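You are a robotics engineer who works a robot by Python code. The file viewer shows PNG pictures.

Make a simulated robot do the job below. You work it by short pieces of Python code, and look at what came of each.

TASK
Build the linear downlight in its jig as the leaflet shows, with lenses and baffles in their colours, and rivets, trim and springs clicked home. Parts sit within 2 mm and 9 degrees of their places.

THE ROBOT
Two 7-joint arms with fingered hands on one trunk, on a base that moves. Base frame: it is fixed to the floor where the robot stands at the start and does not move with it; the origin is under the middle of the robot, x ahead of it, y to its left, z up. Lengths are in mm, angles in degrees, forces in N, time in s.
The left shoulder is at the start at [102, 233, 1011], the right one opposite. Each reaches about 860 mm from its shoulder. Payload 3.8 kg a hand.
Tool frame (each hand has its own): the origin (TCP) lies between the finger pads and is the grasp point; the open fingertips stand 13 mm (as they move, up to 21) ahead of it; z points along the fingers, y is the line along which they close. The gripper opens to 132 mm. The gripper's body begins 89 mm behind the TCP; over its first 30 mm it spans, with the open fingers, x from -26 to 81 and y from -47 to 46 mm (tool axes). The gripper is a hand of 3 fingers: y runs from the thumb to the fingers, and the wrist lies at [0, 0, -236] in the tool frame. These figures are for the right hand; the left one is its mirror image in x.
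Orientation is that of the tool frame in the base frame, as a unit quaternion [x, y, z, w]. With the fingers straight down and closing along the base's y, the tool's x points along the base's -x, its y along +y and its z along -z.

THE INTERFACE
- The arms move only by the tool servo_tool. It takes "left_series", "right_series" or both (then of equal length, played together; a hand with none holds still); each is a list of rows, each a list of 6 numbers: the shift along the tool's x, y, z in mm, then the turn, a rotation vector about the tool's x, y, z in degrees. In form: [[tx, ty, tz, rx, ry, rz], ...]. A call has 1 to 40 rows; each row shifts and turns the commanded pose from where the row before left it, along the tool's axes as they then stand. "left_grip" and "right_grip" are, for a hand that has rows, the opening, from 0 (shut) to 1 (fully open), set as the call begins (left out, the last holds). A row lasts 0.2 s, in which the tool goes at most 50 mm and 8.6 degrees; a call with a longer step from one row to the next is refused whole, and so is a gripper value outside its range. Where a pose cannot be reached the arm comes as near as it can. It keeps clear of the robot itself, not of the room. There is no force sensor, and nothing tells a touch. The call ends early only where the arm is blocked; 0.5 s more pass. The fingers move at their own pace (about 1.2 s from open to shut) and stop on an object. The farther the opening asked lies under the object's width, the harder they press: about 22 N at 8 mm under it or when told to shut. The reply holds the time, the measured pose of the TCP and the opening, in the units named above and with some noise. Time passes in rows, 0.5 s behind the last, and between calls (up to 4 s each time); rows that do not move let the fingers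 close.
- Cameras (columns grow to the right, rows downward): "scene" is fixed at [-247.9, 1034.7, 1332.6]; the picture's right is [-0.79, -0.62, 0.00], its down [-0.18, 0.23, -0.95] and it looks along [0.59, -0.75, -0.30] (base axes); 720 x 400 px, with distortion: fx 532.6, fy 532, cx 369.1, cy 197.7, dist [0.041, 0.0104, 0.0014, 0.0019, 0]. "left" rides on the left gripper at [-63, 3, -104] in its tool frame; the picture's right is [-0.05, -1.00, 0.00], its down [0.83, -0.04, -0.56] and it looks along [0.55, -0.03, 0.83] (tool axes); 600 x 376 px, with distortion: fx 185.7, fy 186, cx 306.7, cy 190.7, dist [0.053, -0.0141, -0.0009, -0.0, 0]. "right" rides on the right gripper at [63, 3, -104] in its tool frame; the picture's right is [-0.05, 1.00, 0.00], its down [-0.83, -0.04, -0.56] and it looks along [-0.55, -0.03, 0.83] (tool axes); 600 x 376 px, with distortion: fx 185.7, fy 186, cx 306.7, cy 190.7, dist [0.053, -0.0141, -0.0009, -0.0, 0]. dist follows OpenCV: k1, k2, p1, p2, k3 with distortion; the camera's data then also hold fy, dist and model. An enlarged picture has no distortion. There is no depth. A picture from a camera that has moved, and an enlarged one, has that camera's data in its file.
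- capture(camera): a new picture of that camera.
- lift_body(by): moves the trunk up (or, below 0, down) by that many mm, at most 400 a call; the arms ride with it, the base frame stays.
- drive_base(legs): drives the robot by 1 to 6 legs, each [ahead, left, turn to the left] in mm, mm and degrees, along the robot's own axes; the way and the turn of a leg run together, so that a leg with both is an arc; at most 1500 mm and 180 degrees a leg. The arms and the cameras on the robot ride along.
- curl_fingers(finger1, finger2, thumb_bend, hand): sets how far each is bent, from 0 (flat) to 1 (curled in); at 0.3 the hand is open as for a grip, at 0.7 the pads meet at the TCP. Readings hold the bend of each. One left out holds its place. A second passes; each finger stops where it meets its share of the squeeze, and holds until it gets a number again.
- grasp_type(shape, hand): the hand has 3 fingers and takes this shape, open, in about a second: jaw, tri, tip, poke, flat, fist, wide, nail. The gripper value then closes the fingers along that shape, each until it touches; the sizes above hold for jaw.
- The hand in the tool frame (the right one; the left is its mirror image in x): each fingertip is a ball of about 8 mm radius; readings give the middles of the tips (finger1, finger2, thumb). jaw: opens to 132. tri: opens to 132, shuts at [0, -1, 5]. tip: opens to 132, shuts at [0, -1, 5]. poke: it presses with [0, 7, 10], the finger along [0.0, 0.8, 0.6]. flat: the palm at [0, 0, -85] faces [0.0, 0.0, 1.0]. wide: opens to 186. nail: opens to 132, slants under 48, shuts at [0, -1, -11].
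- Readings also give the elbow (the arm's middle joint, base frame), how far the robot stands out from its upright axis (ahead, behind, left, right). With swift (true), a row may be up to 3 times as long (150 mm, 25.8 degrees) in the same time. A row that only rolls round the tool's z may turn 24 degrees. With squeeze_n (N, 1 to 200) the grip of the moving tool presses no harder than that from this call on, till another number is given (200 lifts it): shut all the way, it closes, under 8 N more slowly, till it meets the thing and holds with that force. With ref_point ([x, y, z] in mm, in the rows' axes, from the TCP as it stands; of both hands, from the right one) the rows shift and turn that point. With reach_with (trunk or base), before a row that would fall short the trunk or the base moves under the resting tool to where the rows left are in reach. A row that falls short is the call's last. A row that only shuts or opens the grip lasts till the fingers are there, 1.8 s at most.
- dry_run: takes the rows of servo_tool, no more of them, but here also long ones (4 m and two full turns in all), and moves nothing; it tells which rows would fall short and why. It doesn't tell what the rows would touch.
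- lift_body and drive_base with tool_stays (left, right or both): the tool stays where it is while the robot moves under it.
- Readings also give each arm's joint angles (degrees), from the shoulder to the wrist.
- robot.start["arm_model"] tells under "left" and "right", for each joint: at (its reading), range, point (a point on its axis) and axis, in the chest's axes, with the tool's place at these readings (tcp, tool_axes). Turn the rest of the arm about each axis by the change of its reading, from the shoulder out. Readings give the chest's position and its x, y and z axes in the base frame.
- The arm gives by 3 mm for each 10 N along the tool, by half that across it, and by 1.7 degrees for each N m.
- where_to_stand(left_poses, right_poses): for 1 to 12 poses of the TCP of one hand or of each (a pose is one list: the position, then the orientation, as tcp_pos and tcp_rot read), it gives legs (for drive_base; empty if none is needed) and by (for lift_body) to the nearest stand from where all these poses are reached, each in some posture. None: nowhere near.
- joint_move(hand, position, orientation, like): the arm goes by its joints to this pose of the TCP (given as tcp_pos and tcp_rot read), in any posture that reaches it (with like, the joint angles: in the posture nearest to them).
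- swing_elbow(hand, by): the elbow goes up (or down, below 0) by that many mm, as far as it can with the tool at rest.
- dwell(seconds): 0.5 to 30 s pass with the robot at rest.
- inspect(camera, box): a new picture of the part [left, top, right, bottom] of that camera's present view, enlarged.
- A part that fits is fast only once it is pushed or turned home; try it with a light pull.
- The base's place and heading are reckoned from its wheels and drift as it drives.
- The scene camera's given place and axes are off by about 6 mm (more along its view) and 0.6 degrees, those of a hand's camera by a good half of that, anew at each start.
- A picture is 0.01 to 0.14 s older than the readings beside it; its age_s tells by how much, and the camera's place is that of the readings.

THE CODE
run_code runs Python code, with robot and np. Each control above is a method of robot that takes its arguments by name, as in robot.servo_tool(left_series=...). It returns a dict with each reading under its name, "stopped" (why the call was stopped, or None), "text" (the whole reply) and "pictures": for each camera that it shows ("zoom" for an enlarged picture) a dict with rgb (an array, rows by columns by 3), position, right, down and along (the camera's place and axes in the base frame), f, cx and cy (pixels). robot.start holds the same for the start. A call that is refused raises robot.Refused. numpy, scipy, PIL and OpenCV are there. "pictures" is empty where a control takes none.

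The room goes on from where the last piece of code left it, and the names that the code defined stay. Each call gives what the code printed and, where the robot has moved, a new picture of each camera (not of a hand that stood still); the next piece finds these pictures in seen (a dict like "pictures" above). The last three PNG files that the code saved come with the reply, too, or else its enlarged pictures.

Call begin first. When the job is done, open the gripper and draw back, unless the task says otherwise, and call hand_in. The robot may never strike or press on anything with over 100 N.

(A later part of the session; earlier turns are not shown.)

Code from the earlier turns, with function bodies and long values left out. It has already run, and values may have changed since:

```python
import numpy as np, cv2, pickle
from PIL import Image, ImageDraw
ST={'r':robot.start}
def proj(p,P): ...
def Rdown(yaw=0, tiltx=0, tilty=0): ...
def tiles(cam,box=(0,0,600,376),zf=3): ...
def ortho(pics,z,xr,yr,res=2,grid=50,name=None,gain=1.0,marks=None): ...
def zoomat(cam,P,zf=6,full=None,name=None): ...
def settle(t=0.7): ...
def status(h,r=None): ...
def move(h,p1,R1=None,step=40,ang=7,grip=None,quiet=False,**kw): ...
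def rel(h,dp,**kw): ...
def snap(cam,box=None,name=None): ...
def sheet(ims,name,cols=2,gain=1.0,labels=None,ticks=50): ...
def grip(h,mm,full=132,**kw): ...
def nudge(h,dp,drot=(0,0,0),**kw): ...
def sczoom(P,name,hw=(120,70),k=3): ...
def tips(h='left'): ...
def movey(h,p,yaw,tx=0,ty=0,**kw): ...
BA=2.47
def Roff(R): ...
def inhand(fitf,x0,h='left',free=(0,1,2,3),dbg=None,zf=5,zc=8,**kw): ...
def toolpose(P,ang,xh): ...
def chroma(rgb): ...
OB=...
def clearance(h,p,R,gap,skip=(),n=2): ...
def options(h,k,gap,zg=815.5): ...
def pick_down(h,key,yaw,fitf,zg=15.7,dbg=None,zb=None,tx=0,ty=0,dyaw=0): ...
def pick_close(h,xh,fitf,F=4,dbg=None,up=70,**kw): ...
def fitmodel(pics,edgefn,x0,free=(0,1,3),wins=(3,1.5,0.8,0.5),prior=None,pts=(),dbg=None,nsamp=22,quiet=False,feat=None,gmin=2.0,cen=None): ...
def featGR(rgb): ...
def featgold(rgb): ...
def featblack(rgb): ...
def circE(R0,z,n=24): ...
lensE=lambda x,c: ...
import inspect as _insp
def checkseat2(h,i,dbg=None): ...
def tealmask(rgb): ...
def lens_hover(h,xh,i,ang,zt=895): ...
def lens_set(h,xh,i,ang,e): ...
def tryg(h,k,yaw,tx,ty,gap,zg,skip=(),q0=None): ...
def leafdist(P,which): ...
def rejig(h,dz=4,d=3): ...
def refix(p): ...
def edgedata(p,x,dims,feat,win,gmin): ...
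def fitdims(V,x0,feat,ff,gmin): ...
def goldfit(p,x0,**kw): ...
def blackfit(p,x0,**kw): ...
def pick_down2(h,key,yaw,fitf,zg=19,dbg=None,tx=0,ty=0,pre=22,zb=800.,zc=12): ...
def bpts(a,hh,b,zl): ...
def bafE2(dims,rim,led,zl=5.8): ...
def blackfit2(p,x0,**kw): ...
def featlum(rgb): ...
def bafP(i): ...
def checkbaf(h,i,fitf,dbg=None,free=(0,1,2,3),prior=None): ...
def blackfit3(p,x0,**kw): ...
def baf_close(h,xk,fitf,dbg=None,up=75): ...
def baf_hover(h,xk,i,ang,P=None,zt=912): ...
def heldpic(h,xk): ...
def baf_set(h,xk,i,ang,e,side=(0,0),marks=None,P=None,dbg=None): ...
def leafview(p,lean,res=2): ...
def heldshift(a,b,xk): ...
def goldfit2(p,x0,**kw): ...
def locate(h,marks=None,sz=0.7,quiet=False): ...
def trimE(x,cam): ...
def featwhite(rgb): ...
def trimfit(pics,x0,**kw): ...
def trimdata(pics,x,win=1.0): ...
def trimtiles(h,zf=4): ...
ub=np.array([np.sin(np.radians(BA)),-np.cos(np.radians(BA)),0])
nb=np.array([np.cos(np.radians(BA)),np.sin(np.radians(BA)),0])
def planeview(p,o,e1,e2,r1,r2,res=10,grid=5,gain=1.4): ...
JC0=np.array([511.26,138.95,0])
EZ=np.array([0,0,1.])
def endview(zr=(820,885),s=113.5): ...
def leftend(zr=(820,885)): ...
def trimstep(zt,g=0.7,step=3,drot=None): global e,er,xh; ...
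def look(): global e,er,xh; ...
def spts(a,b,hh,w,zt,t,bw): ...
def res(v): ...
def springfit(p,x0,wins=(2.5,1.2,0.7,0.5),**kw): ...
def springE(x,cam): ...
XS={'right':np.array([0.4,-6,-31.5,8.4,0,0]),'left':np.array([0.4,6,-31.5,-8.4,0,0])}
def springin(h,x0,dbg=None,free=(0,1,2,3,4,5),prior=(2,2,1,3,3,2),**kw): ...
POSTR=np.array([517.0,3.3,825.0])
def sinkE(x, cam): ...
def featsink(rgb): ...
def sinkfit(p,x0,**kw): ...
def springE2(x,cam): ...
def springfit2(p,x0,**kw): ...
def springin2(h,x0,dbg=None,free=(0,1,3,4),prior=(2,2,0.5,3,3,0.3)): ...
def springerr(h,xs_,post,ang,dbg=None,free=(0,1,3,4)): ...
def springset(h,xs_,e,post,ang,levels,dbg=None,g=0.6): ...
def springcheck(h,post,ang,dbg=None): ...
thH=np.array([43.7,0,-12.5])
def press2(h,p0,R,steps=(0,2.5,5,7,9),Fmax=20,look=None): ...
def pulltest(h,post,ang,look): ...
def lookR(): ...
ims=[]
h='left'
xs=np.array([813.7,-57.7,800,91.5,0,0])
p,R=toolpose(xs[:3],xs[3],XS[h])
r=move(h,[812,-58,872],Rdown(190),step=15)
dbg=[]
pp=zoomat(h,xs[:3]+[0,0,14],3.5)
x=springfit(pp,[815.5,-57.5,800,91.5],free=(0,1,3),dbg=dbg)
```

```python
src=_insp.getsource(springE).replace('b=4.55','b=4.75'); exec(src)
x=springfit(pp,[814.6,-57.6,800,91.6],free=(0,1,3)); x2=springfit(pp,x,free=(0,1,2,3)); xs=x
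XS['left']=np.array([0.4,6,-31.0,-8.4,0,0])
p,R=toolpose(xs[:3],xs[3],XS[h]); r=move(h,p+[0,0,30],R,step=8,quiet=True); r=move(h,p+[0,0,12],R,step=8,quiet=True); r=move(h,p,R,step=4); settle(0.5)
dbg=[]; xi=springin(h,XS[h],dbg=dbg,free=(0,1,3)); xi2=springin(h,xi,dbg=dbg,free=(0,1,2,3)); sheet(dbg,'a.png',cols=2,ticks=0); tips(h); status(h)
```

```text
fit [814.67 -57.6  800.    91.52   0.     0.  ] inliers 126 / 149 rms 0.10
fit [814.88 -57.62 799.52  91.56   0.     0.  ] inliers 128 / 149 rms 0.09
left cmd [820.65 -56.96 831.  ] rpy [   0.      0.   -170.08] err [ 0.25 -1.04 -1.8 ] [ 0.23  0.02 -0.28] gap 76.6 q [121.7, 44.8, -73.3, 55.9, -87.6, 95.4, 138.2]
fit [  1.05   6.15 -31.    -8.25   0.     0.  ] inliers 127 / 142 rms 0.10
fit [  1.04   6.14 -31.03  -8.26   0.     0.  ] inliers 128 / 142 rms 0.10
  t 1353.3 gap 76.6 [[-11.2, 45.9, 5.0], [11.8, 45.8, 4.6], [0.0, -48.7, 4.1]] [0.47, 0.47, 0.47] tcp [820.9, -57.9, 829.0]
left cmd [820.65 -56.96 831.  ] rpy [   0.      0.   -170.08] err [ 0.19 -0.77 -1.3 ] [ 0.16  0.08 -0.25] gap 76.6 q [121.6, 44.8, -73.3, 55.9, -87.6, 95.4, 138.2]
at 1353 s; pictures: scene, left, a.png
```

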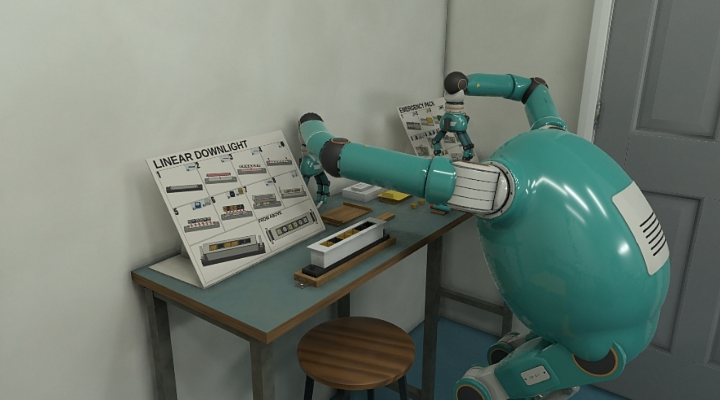

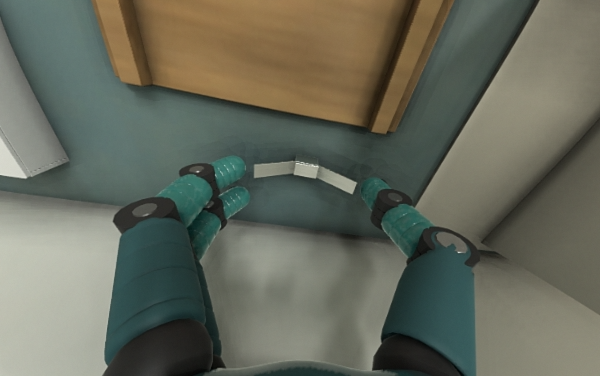

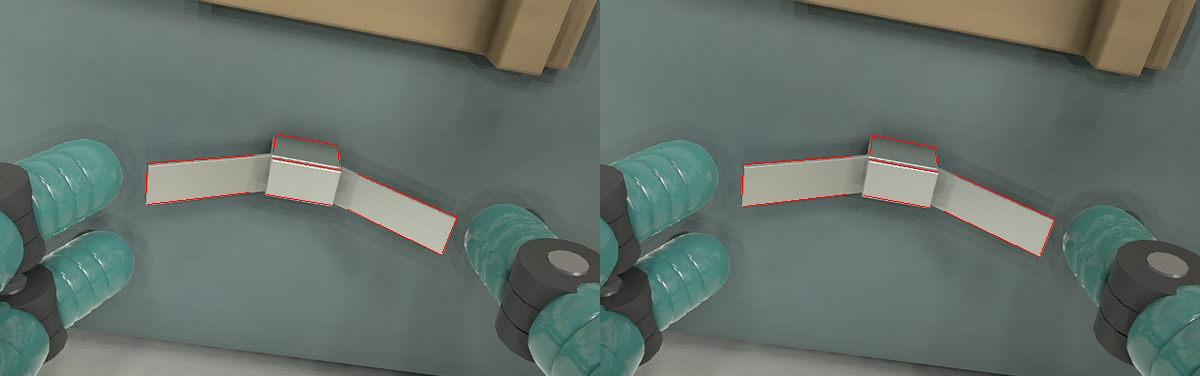

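```python
dbg=[]
grip(h,64,squeeze_n=3); settle(0.7); tips(h)
xsl=springin2(h,xi,dbg=dbg)
rel(h,[0,0,4],step=1.5,quiet=True); settle(1.0); tips(h)
xsl=springin2(h,xsl,dbg=dbg)
sheet(dbg,'a.png',cols=2,ticks=0)
```

```text
gap 64.0 [[-11.4, 40.4, 5.0], [11.9, 38.9, 4.8], [-0.7, -41.2, 3.8]] [0.5, 0.51, 0.51]
  t 1355.1 gap 64.4 [[-11.4, 40.4, 5.0], [12.4, 40.5, 5.0], [-0.7, -41.2, 3.8]] [0.5, 0.51, 0.51] tcp [820.9, -58.0, 829.0]
fit [  0.33   6.07 -31.    -9.06  -0.2    0.  ] inliers 121 / 139 rms 0.09
  t 1357.2 gap 63.9 [[-11.4, 40.4, 5.0], [12.4, 40.5, 5.0], [-0.7, -41.2, 3.8]] [0.51, 0.51, 0.5] tcp [820.4, -57.3, 835.1]
fit [  0.45   6.17 -31.    -9.21  -0.41   0.  ] inliers 126 / 141 rms 0.10
at 1357 s; pictures: scene, left, a.png
```

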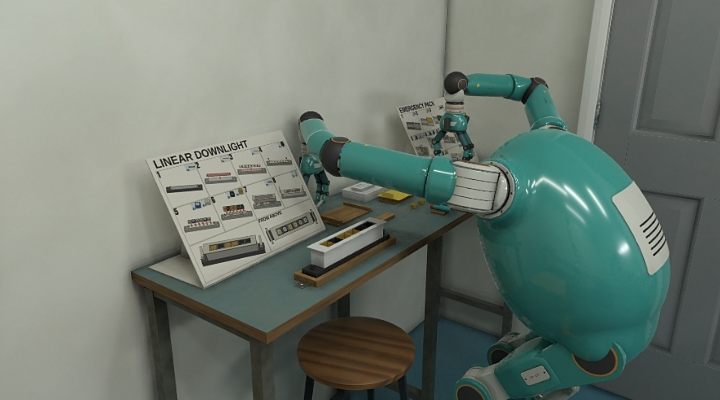

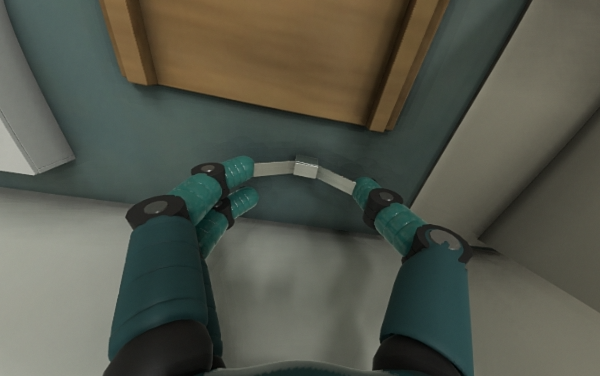

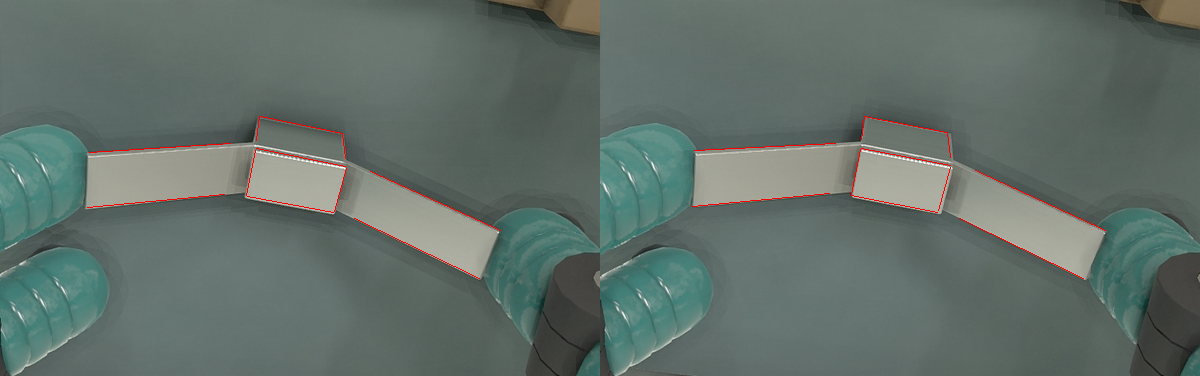

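```python
OB.pop('S2')
rel(h,[-1,0,16],step=6,quiet=True); rel(h,[-10,-3,30],step=12,quiet=True)
r=move(h,[740,-75,918],Rdown(178),step=20,ang=5,quiet=True); assert not r['stopped']
r=move(h,[600,-10,925],Rdown(145),step=25,ang=5,quiet=True); assert not r['stopped']
r=move(h,[555,230,925],Rdown(101),step=28,ang=5,quiet=True); assert not r['stopped']
POSTL=np.r_[(JC0-135.95*ub)[:2],825.1]; print(POSTL)
p,R=toolpose(POSTL,BA,xsl*[1,1,1,1,0,0])
r=move(h,p+[0,6,62],R,step=18,ang=4,quiet=True); r=move(h,p+[0,6,45],R,step=8); settle(0.5); tips(h)
dbg=[]; xsl,e,er=springerr(h,xsl,POSTL,BA+180,dbg=dbg)
pp=zoomat(h,POSTL+[0,0,7],6)
sheet(dbg+[planeview(pp,POSTL,-nb,ub,(-22,22),(-14,14),res=13,gain=1.6),planeview(pp,POSTL-1.5*ub,-nb,EZ,(-22,22),(-6,22),res=13,gain=1.6)],'a.png',cols=2,ticks=0)
```

```text
[505.4  274.77 825.1 ]
left cmd [506.21 274.64 901.1 ] rpy [  0.     0.   101.68] err [-1.01  0.06  1.  ] [ 0.13  0.34 -0.07] gap 63.8 q [109.4, 129.1, -68.8, 117.7, -67.2, 93.0, 29.3]
  t 1368.1 gap 63.8 [[-11.4, 40.4, 5.0], [12.4, 40.5, 5.0], [-0.1, -40.7, 4.3]] [0.51, 0.51, 0.5] tcp [505.2, 274.7, 902.2]
fit [  0.46   5.28 -31.    -9.39   0.08   0.  ] inliers 111 / 129 rms 0.09
fit [505.24 274.98 825.1  182.59   0.     0.  ] inliers 67 / 67 rms 0.02
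  spring - post [-0.09  4.82 45.27] rot [ 0.12  0.36 -0.24]
at 1368 s; pictures: scene, left, a.png
```

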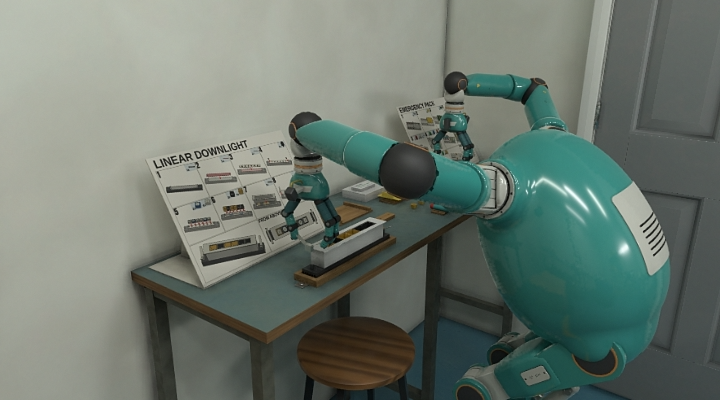

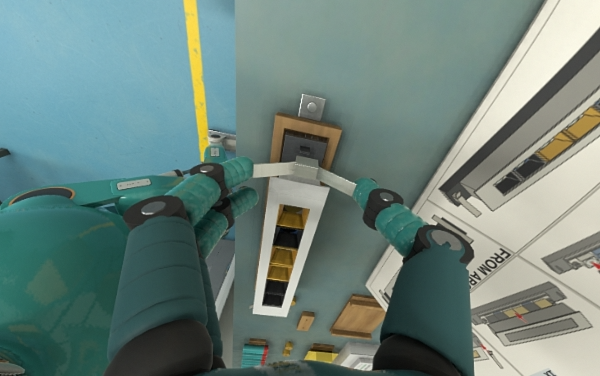

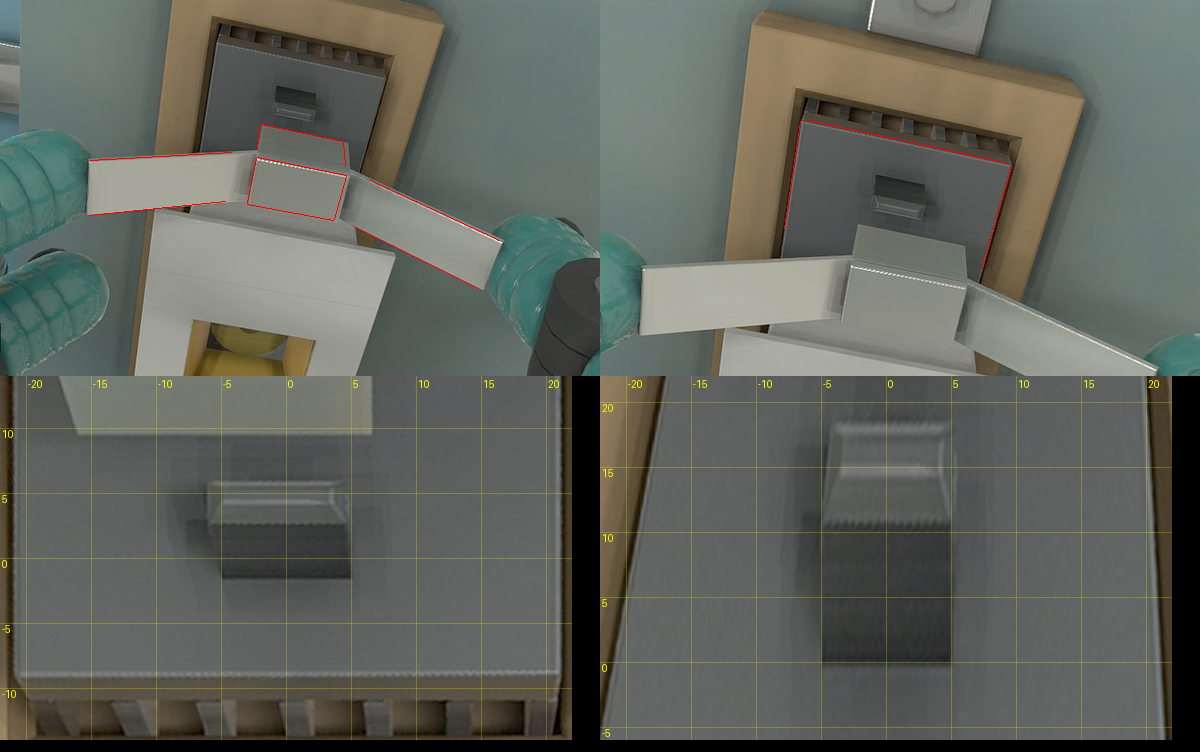

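```python
_tm=tealmask
tealmask=lambda rgb:np.zeros(rgb.shape[:2],np.uint8)
xz=inhand(springfit,xsl,h=h,free=(0,1,2,3,4),zf=4,zc=16,prior=[2,2,2,3,3,0.3],wins=(0.8,0.5,0.4))
tealmask=_tm
xz2=springin2(h,xsl,free=(0,1,2,3,4),prior=(2,2,2,3,3,0.3))
nudge(h,[-e[0],-e[1]-0.2,0],drot=[0,0,-er[2]],step=3); nudge(h,[0,0,-e[2]+17],step=6); settle(0.5)
dbg=[]; xsl,e,er=springerr(h,xsl,POSTL,BA+180,dbg=dbg); tips(h)
sheet(dbg,'a.png',cols=2,ticks=0); sczoom(POSTL+[0,0,18],'b.png',hw=(100,60),k=4);
```

```text
fit [  0.55   5.61 -30.19  -9.66  -0.24   0.  ] inliers 115 / 131 rms 0.12
fit [  0.62   6.59 -27.84  -9.64  -1.2    0.  ] inliers 107 / 125 rms 0.10
fit [  0.45   5.12 -31.    -9.35  -0.51   0.  ] inliers 98 / 138 rms 0.10
fit [505.64 274.48 825.1  182.63   0.     0.  ] inliers 66 / 66 rms 0.02
  spring - post [-0.19  0.11 16.66] rot [-0.47  0.39  0.31]
  t 1370.6 gap 63.8 [[-11.4, 40.4, 5.0], [12.4, 40.5, 5.0], [-0.2, -41.0, 4.2]] [0.51, 0.51, 0.5] tcp [506.7, 269.6, 873.0]
at 1371 s; pictures: scene, left, a.png, b.png
```

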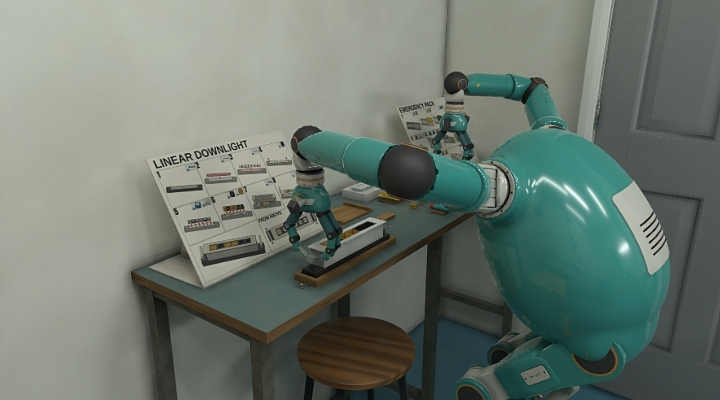

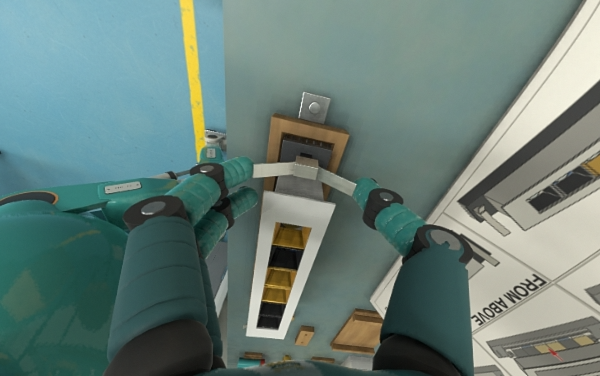

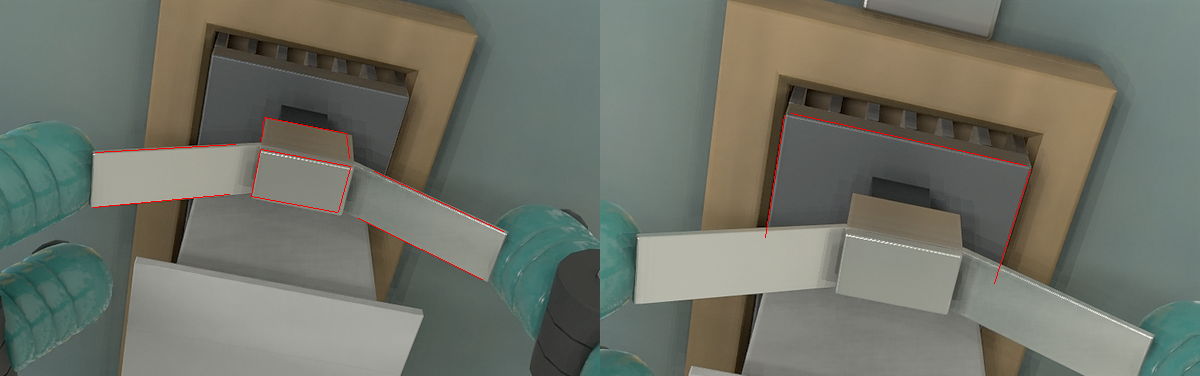

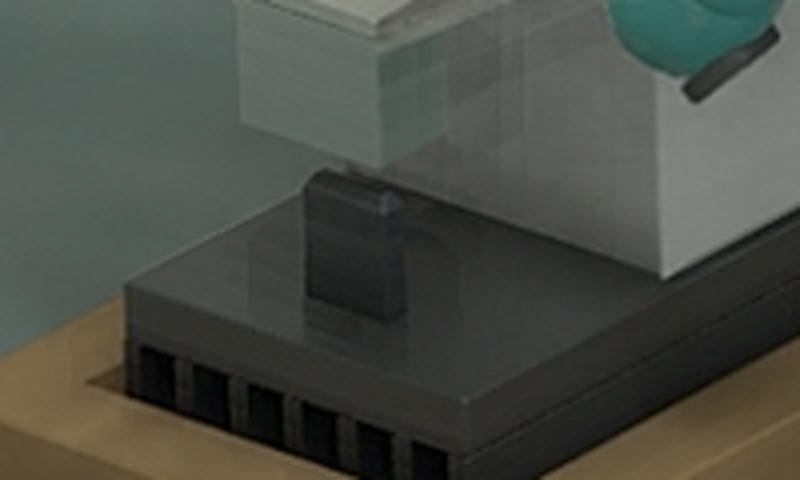

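```python
def sceneface(P,zr=(-5,35),hw=16):
    b=zoomat('scene',P+[0,0,15],6); d=P-b['position']; d[2]=0; d/=np.linalg.norm(d); e1=np.array([d[1],-d[0],0])
    return planeview(b,P,e1,EZ,(-hw,hw),(zr[0]+8,zr[1]+12),res=16,grid=2,gain=1.5),e1
v,e1=sceneface(POSTL,hw=24); print(e1); Image.fromarray(v).save('a.png')
```

```text
[-0.71 -0.7   0.  ]
at 1371 s; pictures: a.png
```

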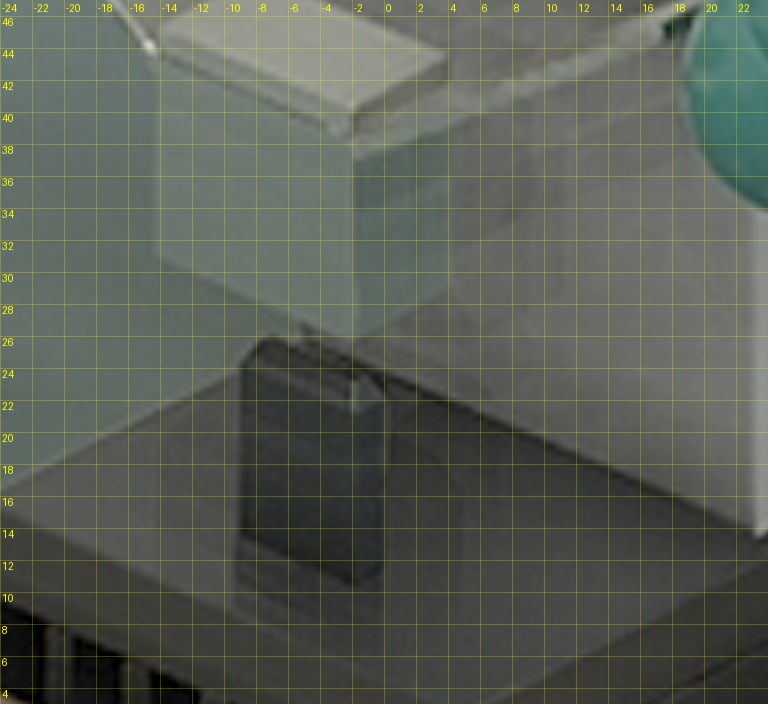

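```python
xsl[2]=-30.3; xsl[1]+=0.35
ims=[]
def stepL(d):
    global xsl,e,er
    nudge(h,d,step=1.2); settle(0.5); xsl,e,er=springerr(h,xsl,POSTL,BA+180)
    ims.append(cv2.resize(sceneface(POSTL,zr=(-2,30),hw=18)[0],None,fx=0.65,fy=0.65,interpolation=cv2.INTER_AREA))
stepL([0.1,-0.6,-3.0]); x0=xsl.copy()
for dz in (-3,-3.5,-3.5):
    stepL([-0.4*e[0],0,dz])
    if np.abs(xsl[:2]-x0[:2]).max()>1.3 or abs(xsl[4]-x0[4])>4: print('moved in hand'); break
sheet(ims,'a.png',cols=4,ticks=0); tips(h)
```

```text
fit [  0.39   5.5  -30.3   -9.02  -0.98   0.  ] inliers 117 / 135 rms 0.13
fit [505.04 274.79 825.1  182.69   0.     0.  ] inliers 65 / 65 rms 0.03
  spring - post [ 0.38 -0.4  14.69] rot [-0.96  0.43  0.65]
fit [  0.44   5.24 -30.3   -9.49  -0.95   0.  ] inliers 109 / 136 rms 0.13
fit [505.26 274.98 825.1  182.6    0.     0.  ] inliers 65 / 65 rms 0.02
  spring - post [ 0.09 -0.97 11.62] rot [-0.89  0.37  0.14]
fit [  0.72   5.58 -30.3   -9.64  -4.15   0.  ] inliers 123 / 140 rms 0.09
fit [505.73 274.38 825.1  182.56   0.     0.  ] inliers 56 / 56 rms 0.02
  spring - post [-0.2   0.32  7.99] rot [-4.03  0.2  -0.02]
fit [  0.51   6.71 -30.3   -9.1   -2.36   0.  ] inliers 130 / 142 rms 0.09
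fit [505.32 274.95 825.1  182.54   0.     0.  ] inliers 54 / 54 rms 0.03
  spring - post [-0.14  0.41  4.46] rot [-2.34  0.33  0.44]
  t 1376.7 gap 63.9 [[-11.4, 40.4, 5.0], [12.4, 40.5, 5.0], [0.2, -41.0, 3.5]] [0.51, 0.51, 0.5] tcp [507.0, 267.9, 859.7]
at 1377 s; pictures: scene, left, a.png
```

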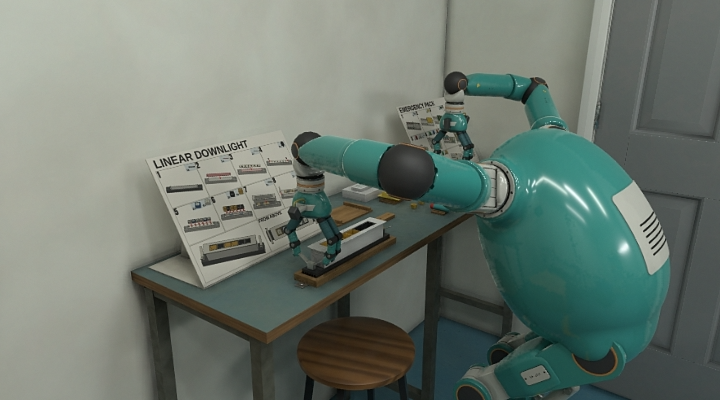

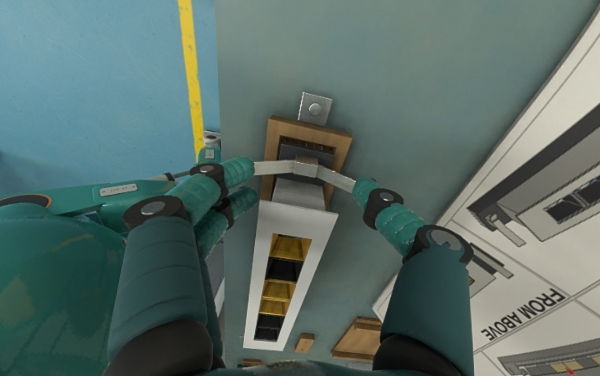

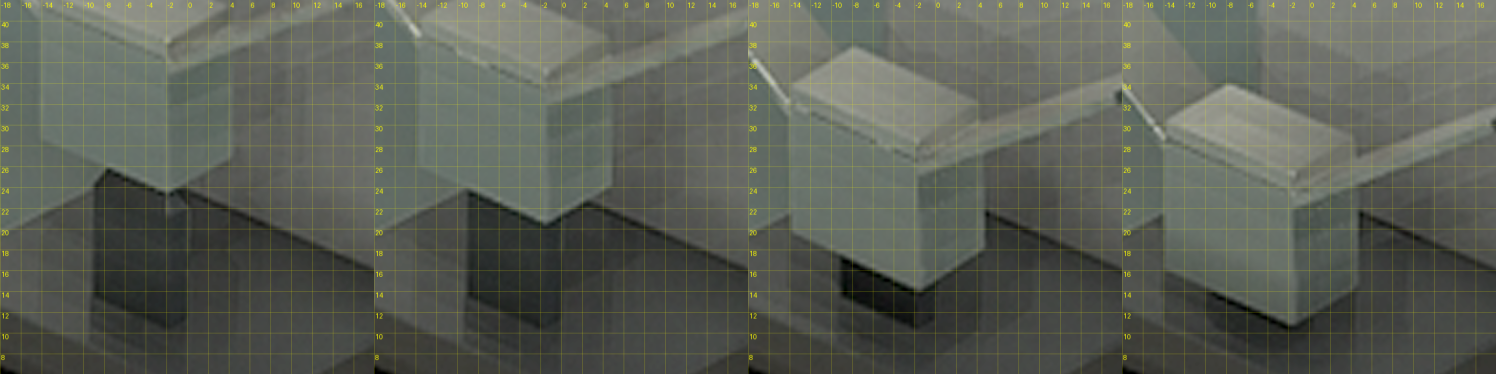

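```python
ims=[]
stepL([0,0,-2.2])
grip(h,79,squeeze_n=200); settle(0.7); rel(h,[0,0,35],step=8,quiet=True); settle(0.5)
ims.append(cv2.resize(sceneface(POSTL,zr=(-2,30),hw=18)[0],None,fx=0.65,fy=0.65,interpolation=cv2.INTER_AREA))
dbg=[]; x,xk_=springcheck(h,POSTL,BA+180,dbg=dbg); Image.fromarray(dbg[0]).save('c.png')
grip(h,70); R=Rdown(92.5); top=np.r_[POSTL[:2],839.7]
p0=top-Roff(R).apply(thH); print(p0,clearance(h,p0+[0,0,-3],R,70,skip=('postL',),n=3))
r=move(h,p0+[0,0,34],R,step=15); assert not r['stopped']
r=move(h,p0+[0,0,7],R,step=8); settle(0.5); rejig(h,dz=3,d=2)
ims.append(cv2.resize(sceneface(POSTL,zr=(-2,30),hw=18)[0],None,fx=0.65,fy=0.65,interpolation=cv2.INTER_AREA))
sheet(ims,'a.png',cols=3,ticks=0); sczoom(POSTL+[0,0,18],'b.png',hw=(140,90),k=3);
```

```text
fit [  0.5    6.6  -30.3   -9.11  -2.59   0.  ] inliers 121 / 134 rms 0.09
fit [505.27 274.97 825.1  182.71   0.     0.  ] inliers 52 / 52 rms 0.02
  spring - post [-0.11  0.4   2.46] rot [-2.64  0.3   0.59]
gap 77.8 [[-13.0, 46.7, 4.7], [12.0, 46.1, 5.5], [0.5, -47.5, 3.3]] [0.46, 0.46, 0.47]
fit [505.36 274.79 824.75 182.73   0.     0.  ] inliers 50 / 50 rms 0.05
fit [505.85 274.38 824.46 184.22  -0.27   0.05] inliers 131 / 133 rms 0.09
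spring - post [ 0.49 -0.41 -0.29] yaw 1.48 tilt [-0.27  0.05]
gap 68.4 [[-12.6, 42.1, 5.0], [12.0, 42.1, 4.8], [-0.2, -44.5, 3.7]] [0.49, 0.49, 0.49]
[461.74 272.87 852.2 ] [(5.4, 'trimflange'), (8.0, 'sink'), (11.1, 'trimbody')]
left cmd [461.74 272.87 886.2 ] rpy [ 0.   0.  92.5] err [ 0.36 -1.37  0.5 ] [ 0.16  0.   -0.07] gap 69.4 q [111.9, 137.6, -73.9, 125.9, -67.5, 90.0, 18.6]
left cmd [461.74 272.87 859.2 ] rpy [ 0.   0.  92.5] err [ 1.76 -0.27  1.3 ] [ 0.32  0.33 -0.07] gap 69.4 q [110.0, 137.7, -77.7, 127.6, -70.0, 84.8, 18.6]
left frame fit [ 0.23 -0.43  0.6   0.19  0.28  0.01] n 5 chi 0.7576490836846931
at 1389 s; pictures: scene, left, c.png, a.png, b.png
```

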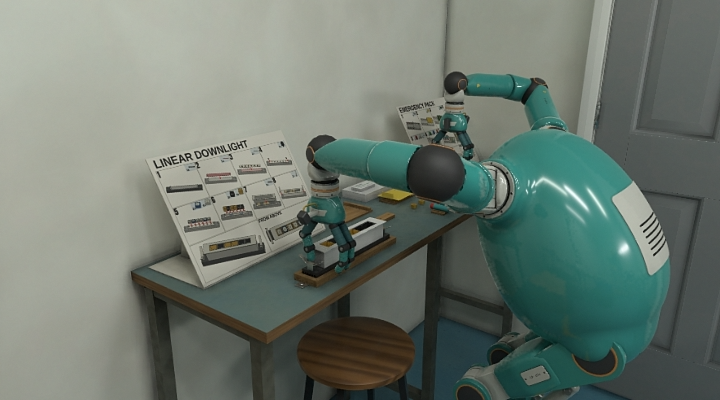

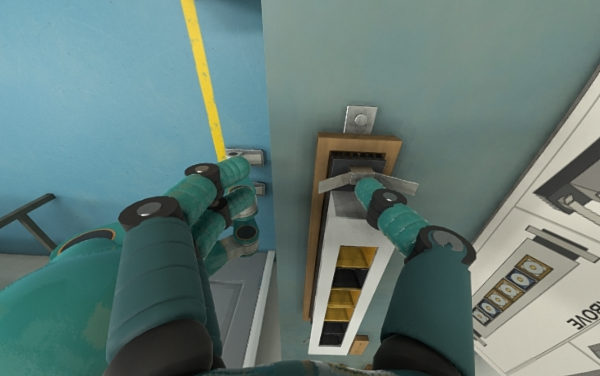

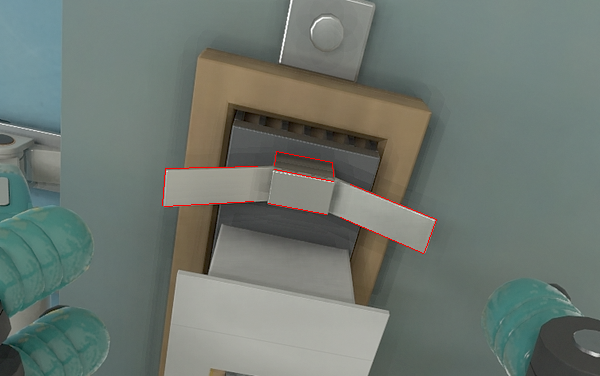

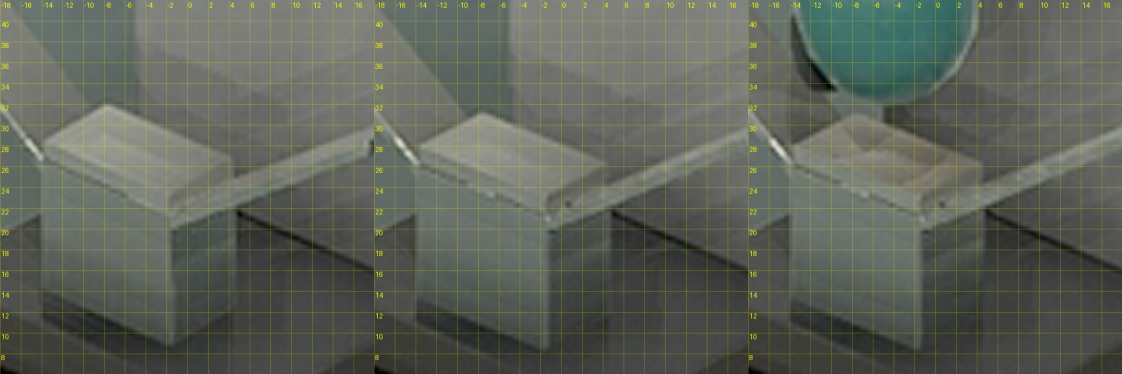

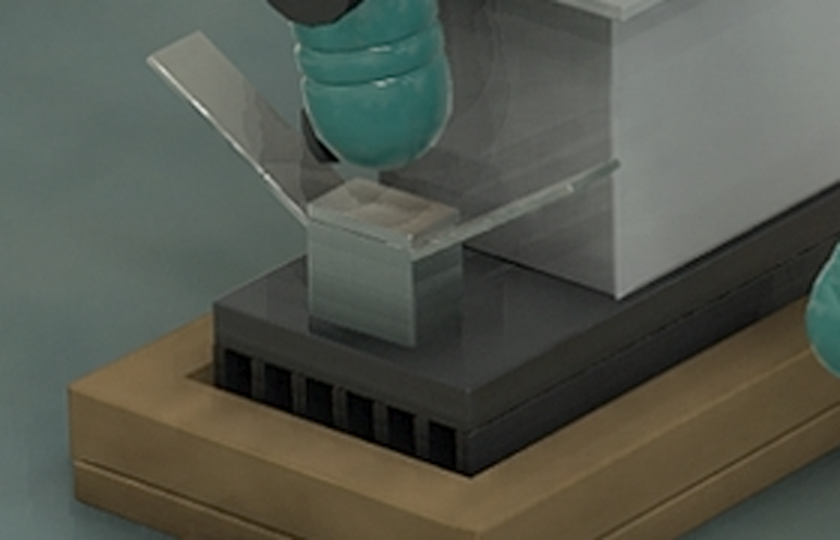

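```python
def lookL():
    b=zoomat('scene',POSTL+[0,0,15],6); u,v=proj(b,POSTL+[0,0,15])[0].astype(int)
    ims.append((255*(cv2.resize(b['rgb'][v-75:v+25,u-75:u+55],None,fx=3,fy=3,interpolation=cv2.INTER_CUBIC)/255.)**(1/1.4)).astype(np.uint8))
ims=[]; lookL(); press2(h,p0+[-1.5,0,0],R,look=lookL); sheet(ims,'b.png',cols=3,ticks=20)
ims=[]
def pulltest(h,post,ang,look,ang2):
    rel(h,[0,0,22],step=10,quiet=True); grip(h,78,squeeze_n=200)
    p,R=toolpose(post,ang,XS[h]*[1,1,0,1,1,1]+[0,0,-30.5,0,0,0])
    r=move(h,p+[0,0,32],R,step=15,quiet=True); assert not r['stopped']
    r=move(h,p+[0,0,14],R,step=8,quiet=True); settle(0.5)
    dbg=[]; x,xk_=springcheck(h,post,ang2,dbg=dbg); Image.fromarray(dbg[0]).save('c.png')
    r=move(h,p,R,step=5,quiet=True); settle(0.5)
    grip(h,64,squeeze_n=3); settle(0.7); tips(h); look()
    rel(h,[0,0,2.5],step=1,quiet=True); settle(0.5); tips(h); look()
    rel(h,[0,0,-2.5],step=1.3,quiet=True); grip(h,79,squeeze_n=200); settle(0.5); rel(h,[0,0,35],step=8,quiet=True); settle(0.5); look()
pulltest(h,POSTL,BA,lookL,BA+180); sheet(ims,'a.png',cols=3,ticks=20)
```

```text
0 give [ 1.  -0.2  1.5] F~ 4.9 [[-12.8, 43.6, 4.9], [12.0, 42.1, 4.8], [-0.2, -44.5, 3.7]] rot [-0.14 -0.56 -0.01]
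2.5 give [ 0.7 -0.5  3.7] F~ 12.2 [[-12.8, 43.6, 4.9], [12.0, 42.1, 4.8], [-0.4, -42.8, 4.7]] rot [-0.04 -1.01 -0.06]
5 give [ 0.3 -0.2  6.1] F~ 20.4 [[-12.8, 43.6, 4.9], [12.0, 42.1, 4.8], [0.4, -43.6, 4.1]] rot [-0.08 -1.56  0.04]
gap 76.7 [[-11.8, 47.1, 5.6], [12.3, 46.9, 4.9], [0.3, -48.1, 3.8]] [0.47, 0.47, 0.47]
fit [505.37 273.86 825.51 182.6    0.     0.  ] inliers 53 / 53 rms 0.03
fit [505.8  273.77 825.58 184.36  -0.62   0.44] inliers 135 / 142 rms 0.10
spring - post [ 0.43 -0.09  0.07] yaw 1.75 tilt [-0.62  0.44]
gap 64.5 [[-12.4, 40.0, 4.8], [11.8, 40.4, 4.8], [-0.3, -40.8, 4.4]] [0.5, 0.5, 0.5]
  t 1403.8 gap 64.6 [[-12.4, 40.0, 4.8], [11.8, 40.4, 4.8], [-0.3, -40.8, 4.4]] [0.5, 0.5, 0.5] tcp [505.6, 269.8, 855.4]
  t 1405.3 gap 64.5 [[-11.9, 40.1, 4.9], [11.8, 40.4, 4.8], [-0.3, -40.8, 4.4]] [0.5, 0.5, 0.5] tcp [506.4, 268.9, 856.7]
gap 78.4 [[-11.8, 48.3, 5.0], [11.9, 46.7, 5.7], [0.0, -49.6, 3.8]] [0.46, 0.46, 0.46]
at 1409 s; pictures: scene, left, b.png, c.png, a.png
```

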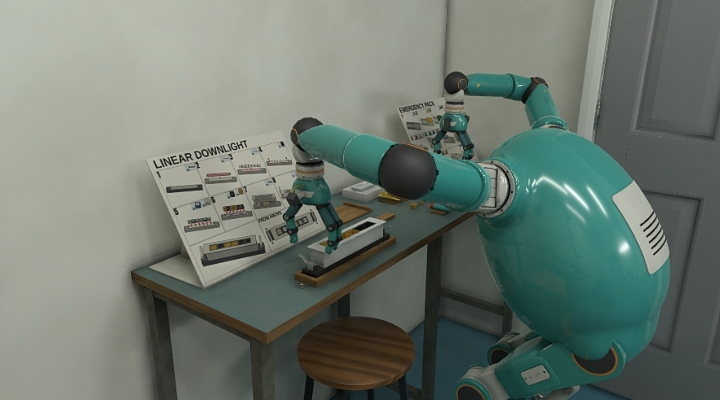

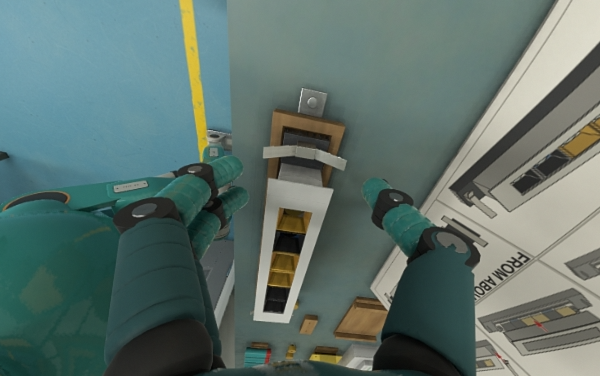

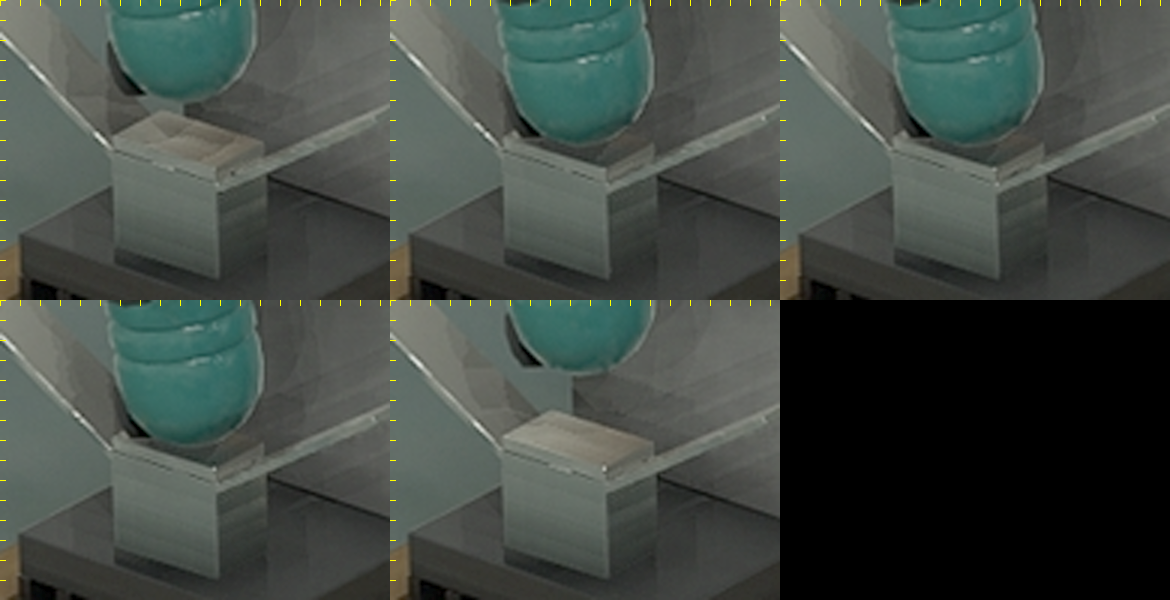

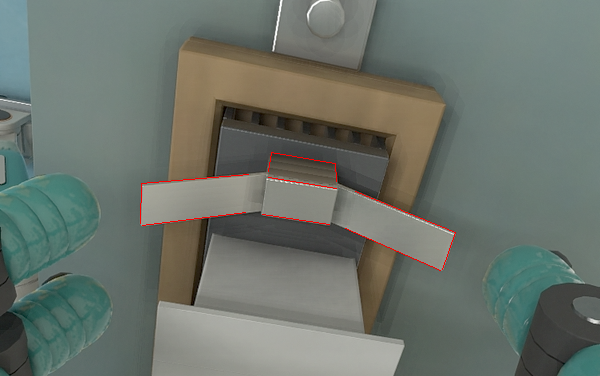

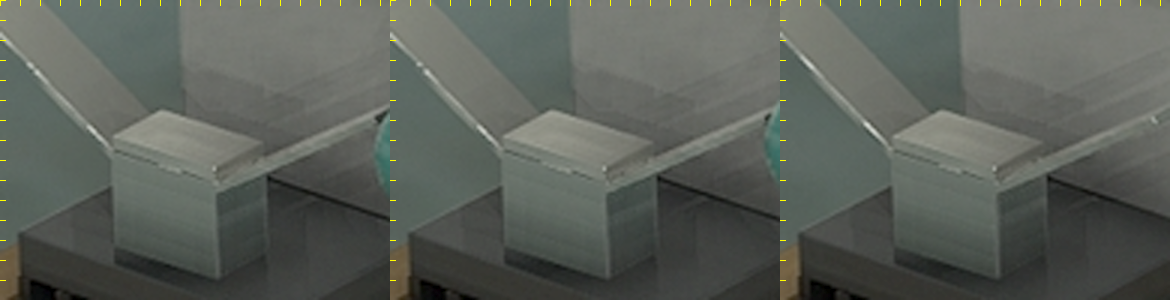

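```python
rel(h,[0,0,35],step=15,quiet=True); grip(h,132,squeeze_n=200); grip('right',132,squeeze_n=200)
r=movey(h,[575,140,950],182,step=30); settle(0.5)
T=tiles('left',box=(100,0,520,200),zf=4)
A=ortho(T,866,(455,570),(-30,310),res=3.5,grid=0,name='tmp.png',gain=1.4); A=np.array(Image.open('tmp.png'))
pl=snap('left',[215,195,385,301]); B=(255*(pl['rgb'][::-1,::-1]/255.)**(1/1.2)).astype(np.uint8)
sheet([A,B],'a.png',cols=1,ticks=0)
xt=trimfit(T,[511.26,139,825.1,BA],free=(0,1,2,3))
sczoom([512,140,850],'b.png',hw=(340,180),k=1.8);
```

```text
gap 131.2 [[-11.9, 74.8, 4.3], [12.3, 74.1, 4.5], [0.1, -74.6, 3.5]] [0.3, 0.3, 0.31]
gap 130.7 [[12.5, 73.5, 5.0], [-11.7, 74.4, 5.0], [0.3, -73.1, 3.5]] [0.3, 0.3, 0.31]
left cmd [575. 140. 950.] rpy [   0.    0. -178.] err [ 1.6  1.5 -1.5] [-0.35  0.11  0.06] gap 131.1 q [112.3, 101.9, -52.6, 115.4, -66.2, 105.6, 138.7]
fit [511.51 137.99 826.19   2.57   0.     0.  ] inliers 1184 / 1210 rms 0.08
at 1416 s; pictures: scene, right, left, tmp.png, a.png, b.png
```

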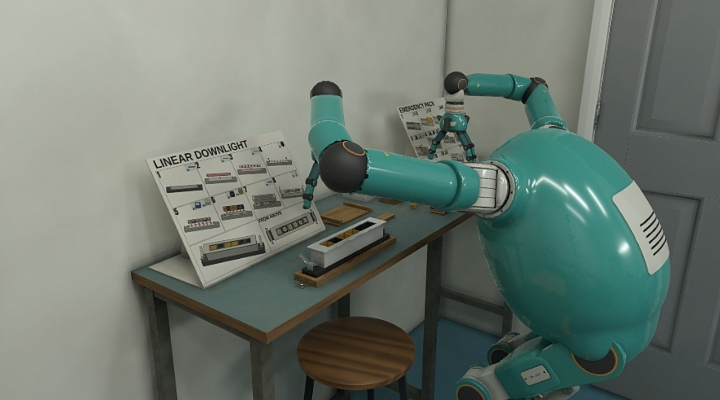

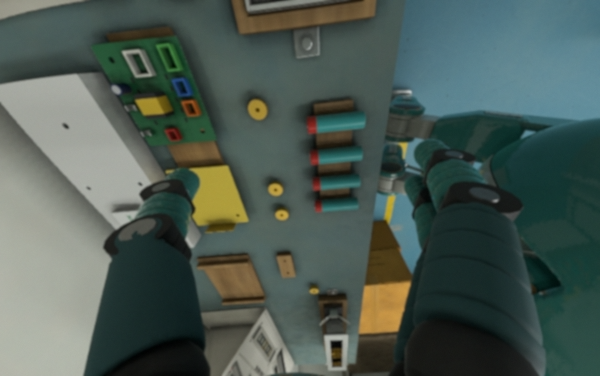

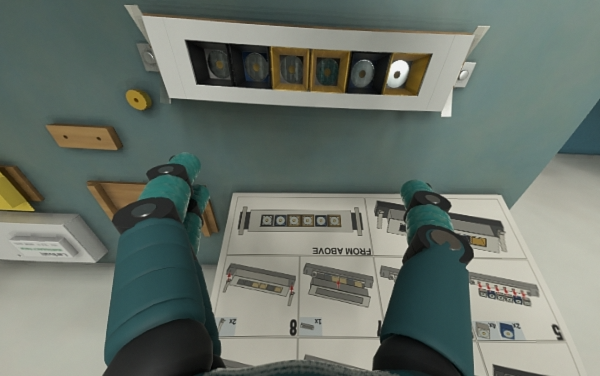

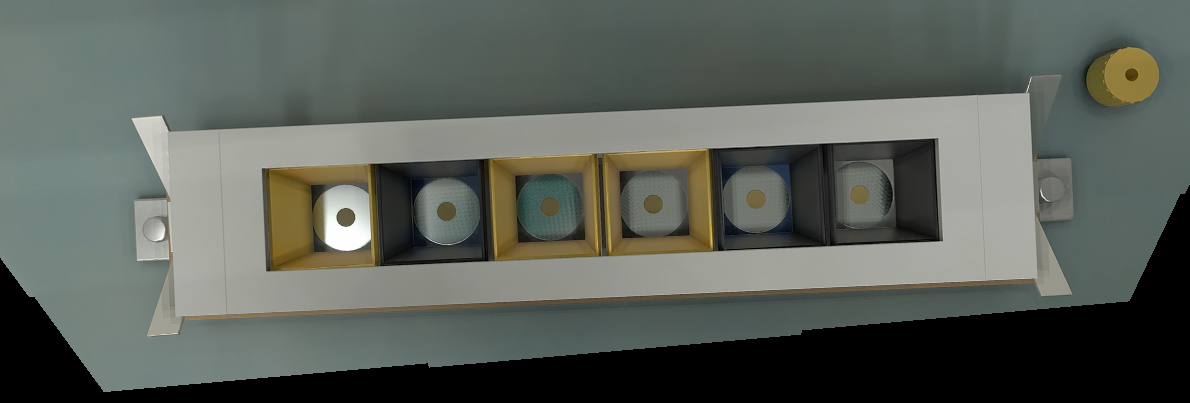

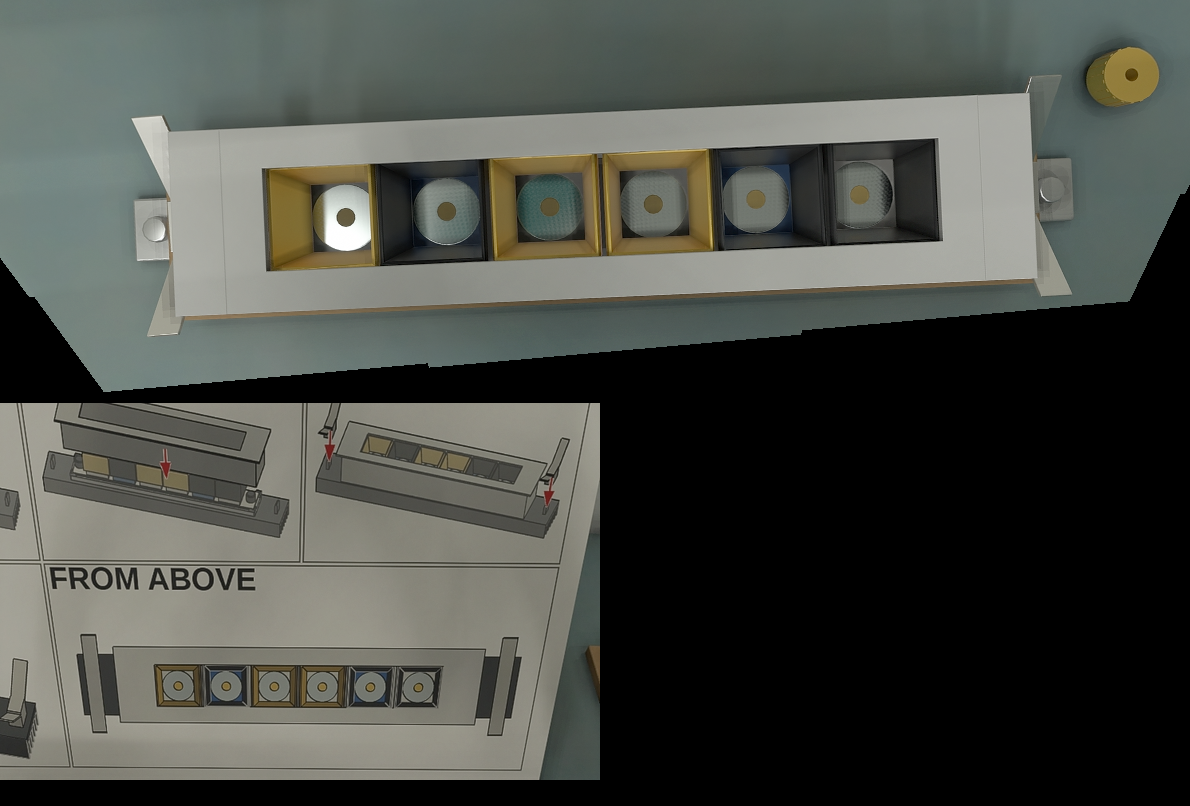

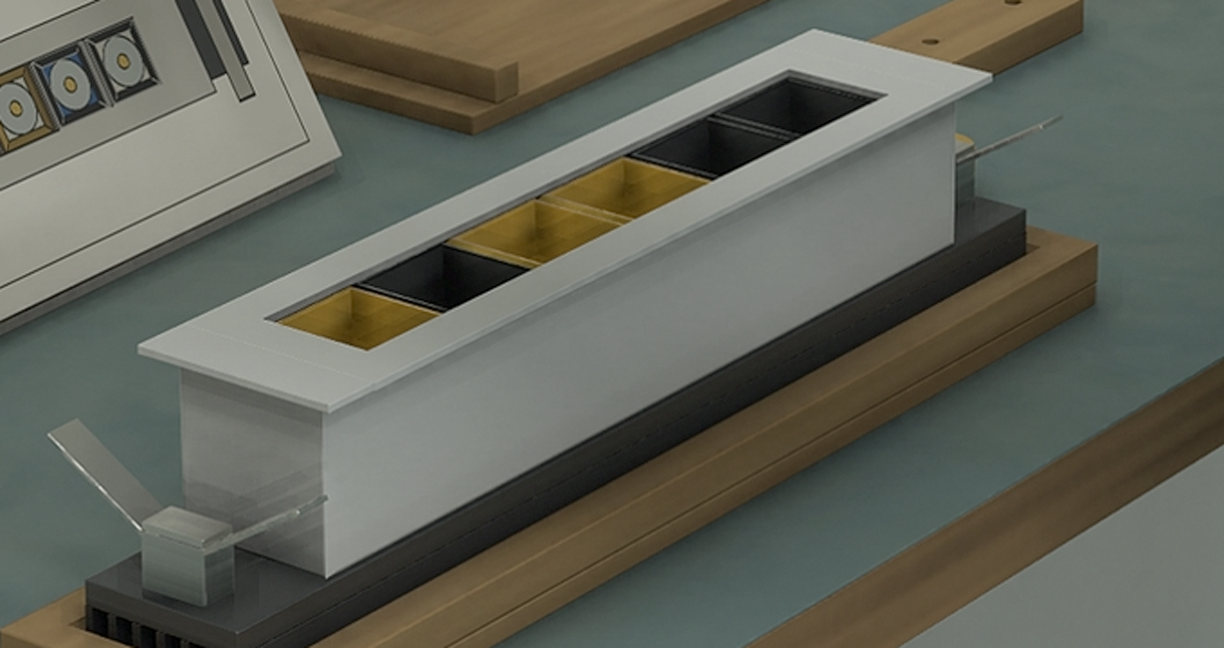

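```python
r=movey('left',[540,330,1000],92,step=35,quiet=True); assert not r['stopped']
h='right'
r=move(h,[540,-100,935],Rdown(86),step=40,quiet=True); assert not r['stopped']
r=move(h,[517,0,895],Rdown(92.5),step=20,quiet=True); settle(0.5)
dbg=[]; x,xk_=springcheck(h,np.array([517.2,3.2,825.1]),BA,dbg=dbg)
r=move(h,[520,-75,892],Rdown(92.5,0,-50),step=20,quiet=True); settle(0.5)
pp=zoomat(h,[517.2,3.2,838],5); sheet(dbg+[planeview(pp,np.array([517.2,3.2,0])+4.75*ub,nb,EZ,(-40,40),(815,862),res=7.5,gain=1.5)],'a.png',cols=2,ticks=0)
r=move(h,[530,-150,950],Rdown(90,0,-15),step=25,quiet=True); assert not r['stopped']
r=move(h,[520,-470,1000],Rdown(90),step=40); settle(1.0)
print(ST['r']['left_finger_gap'],ST['r']['right_finger_gap'],ST['r']['left_tcp_pos'],ST['r']['right_tcp_pos'])
s0=robot.start['pictures']['scene']['rgb']; s1=snap('scene')['rgb']
sheet([cv2.resize(s[150:400,110:520],None,fx=1.6,fy=1.6,interpolation=cv2.INTER_CUBIC) for s in (s0,s1)],'b.png',cols=2,ticks=0,gain=1.2)
```

```text
fit [517.22   3.   826.86   2.57   0.     0.  ] inliers 50 / 50 rms 0.03
fit [517.23   3.43 825.53   2.75  -0.9   -0.03] inliers 120 / 133 rms 0.09
spring - post [ 0.01  0.44 -1.33] yaw 0.18 tilt [-0.9  -0.03]
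right cmd [ 520. -470. 1000.] rpy [ 0.  0. 90.] err [ 1.2 -0.7 -1.6] [0.16 0.16 0.08] gap 130.8 q [145.1, 97.8, -74.1, 123.4, -54.4, 106.4, 62.7]
131.1 130.8 [539.1, 331.1, 998.7] [521.1, -470.5, 998.2]
at 1431 s; pictures: scene, right, left, a.png, b.png
```

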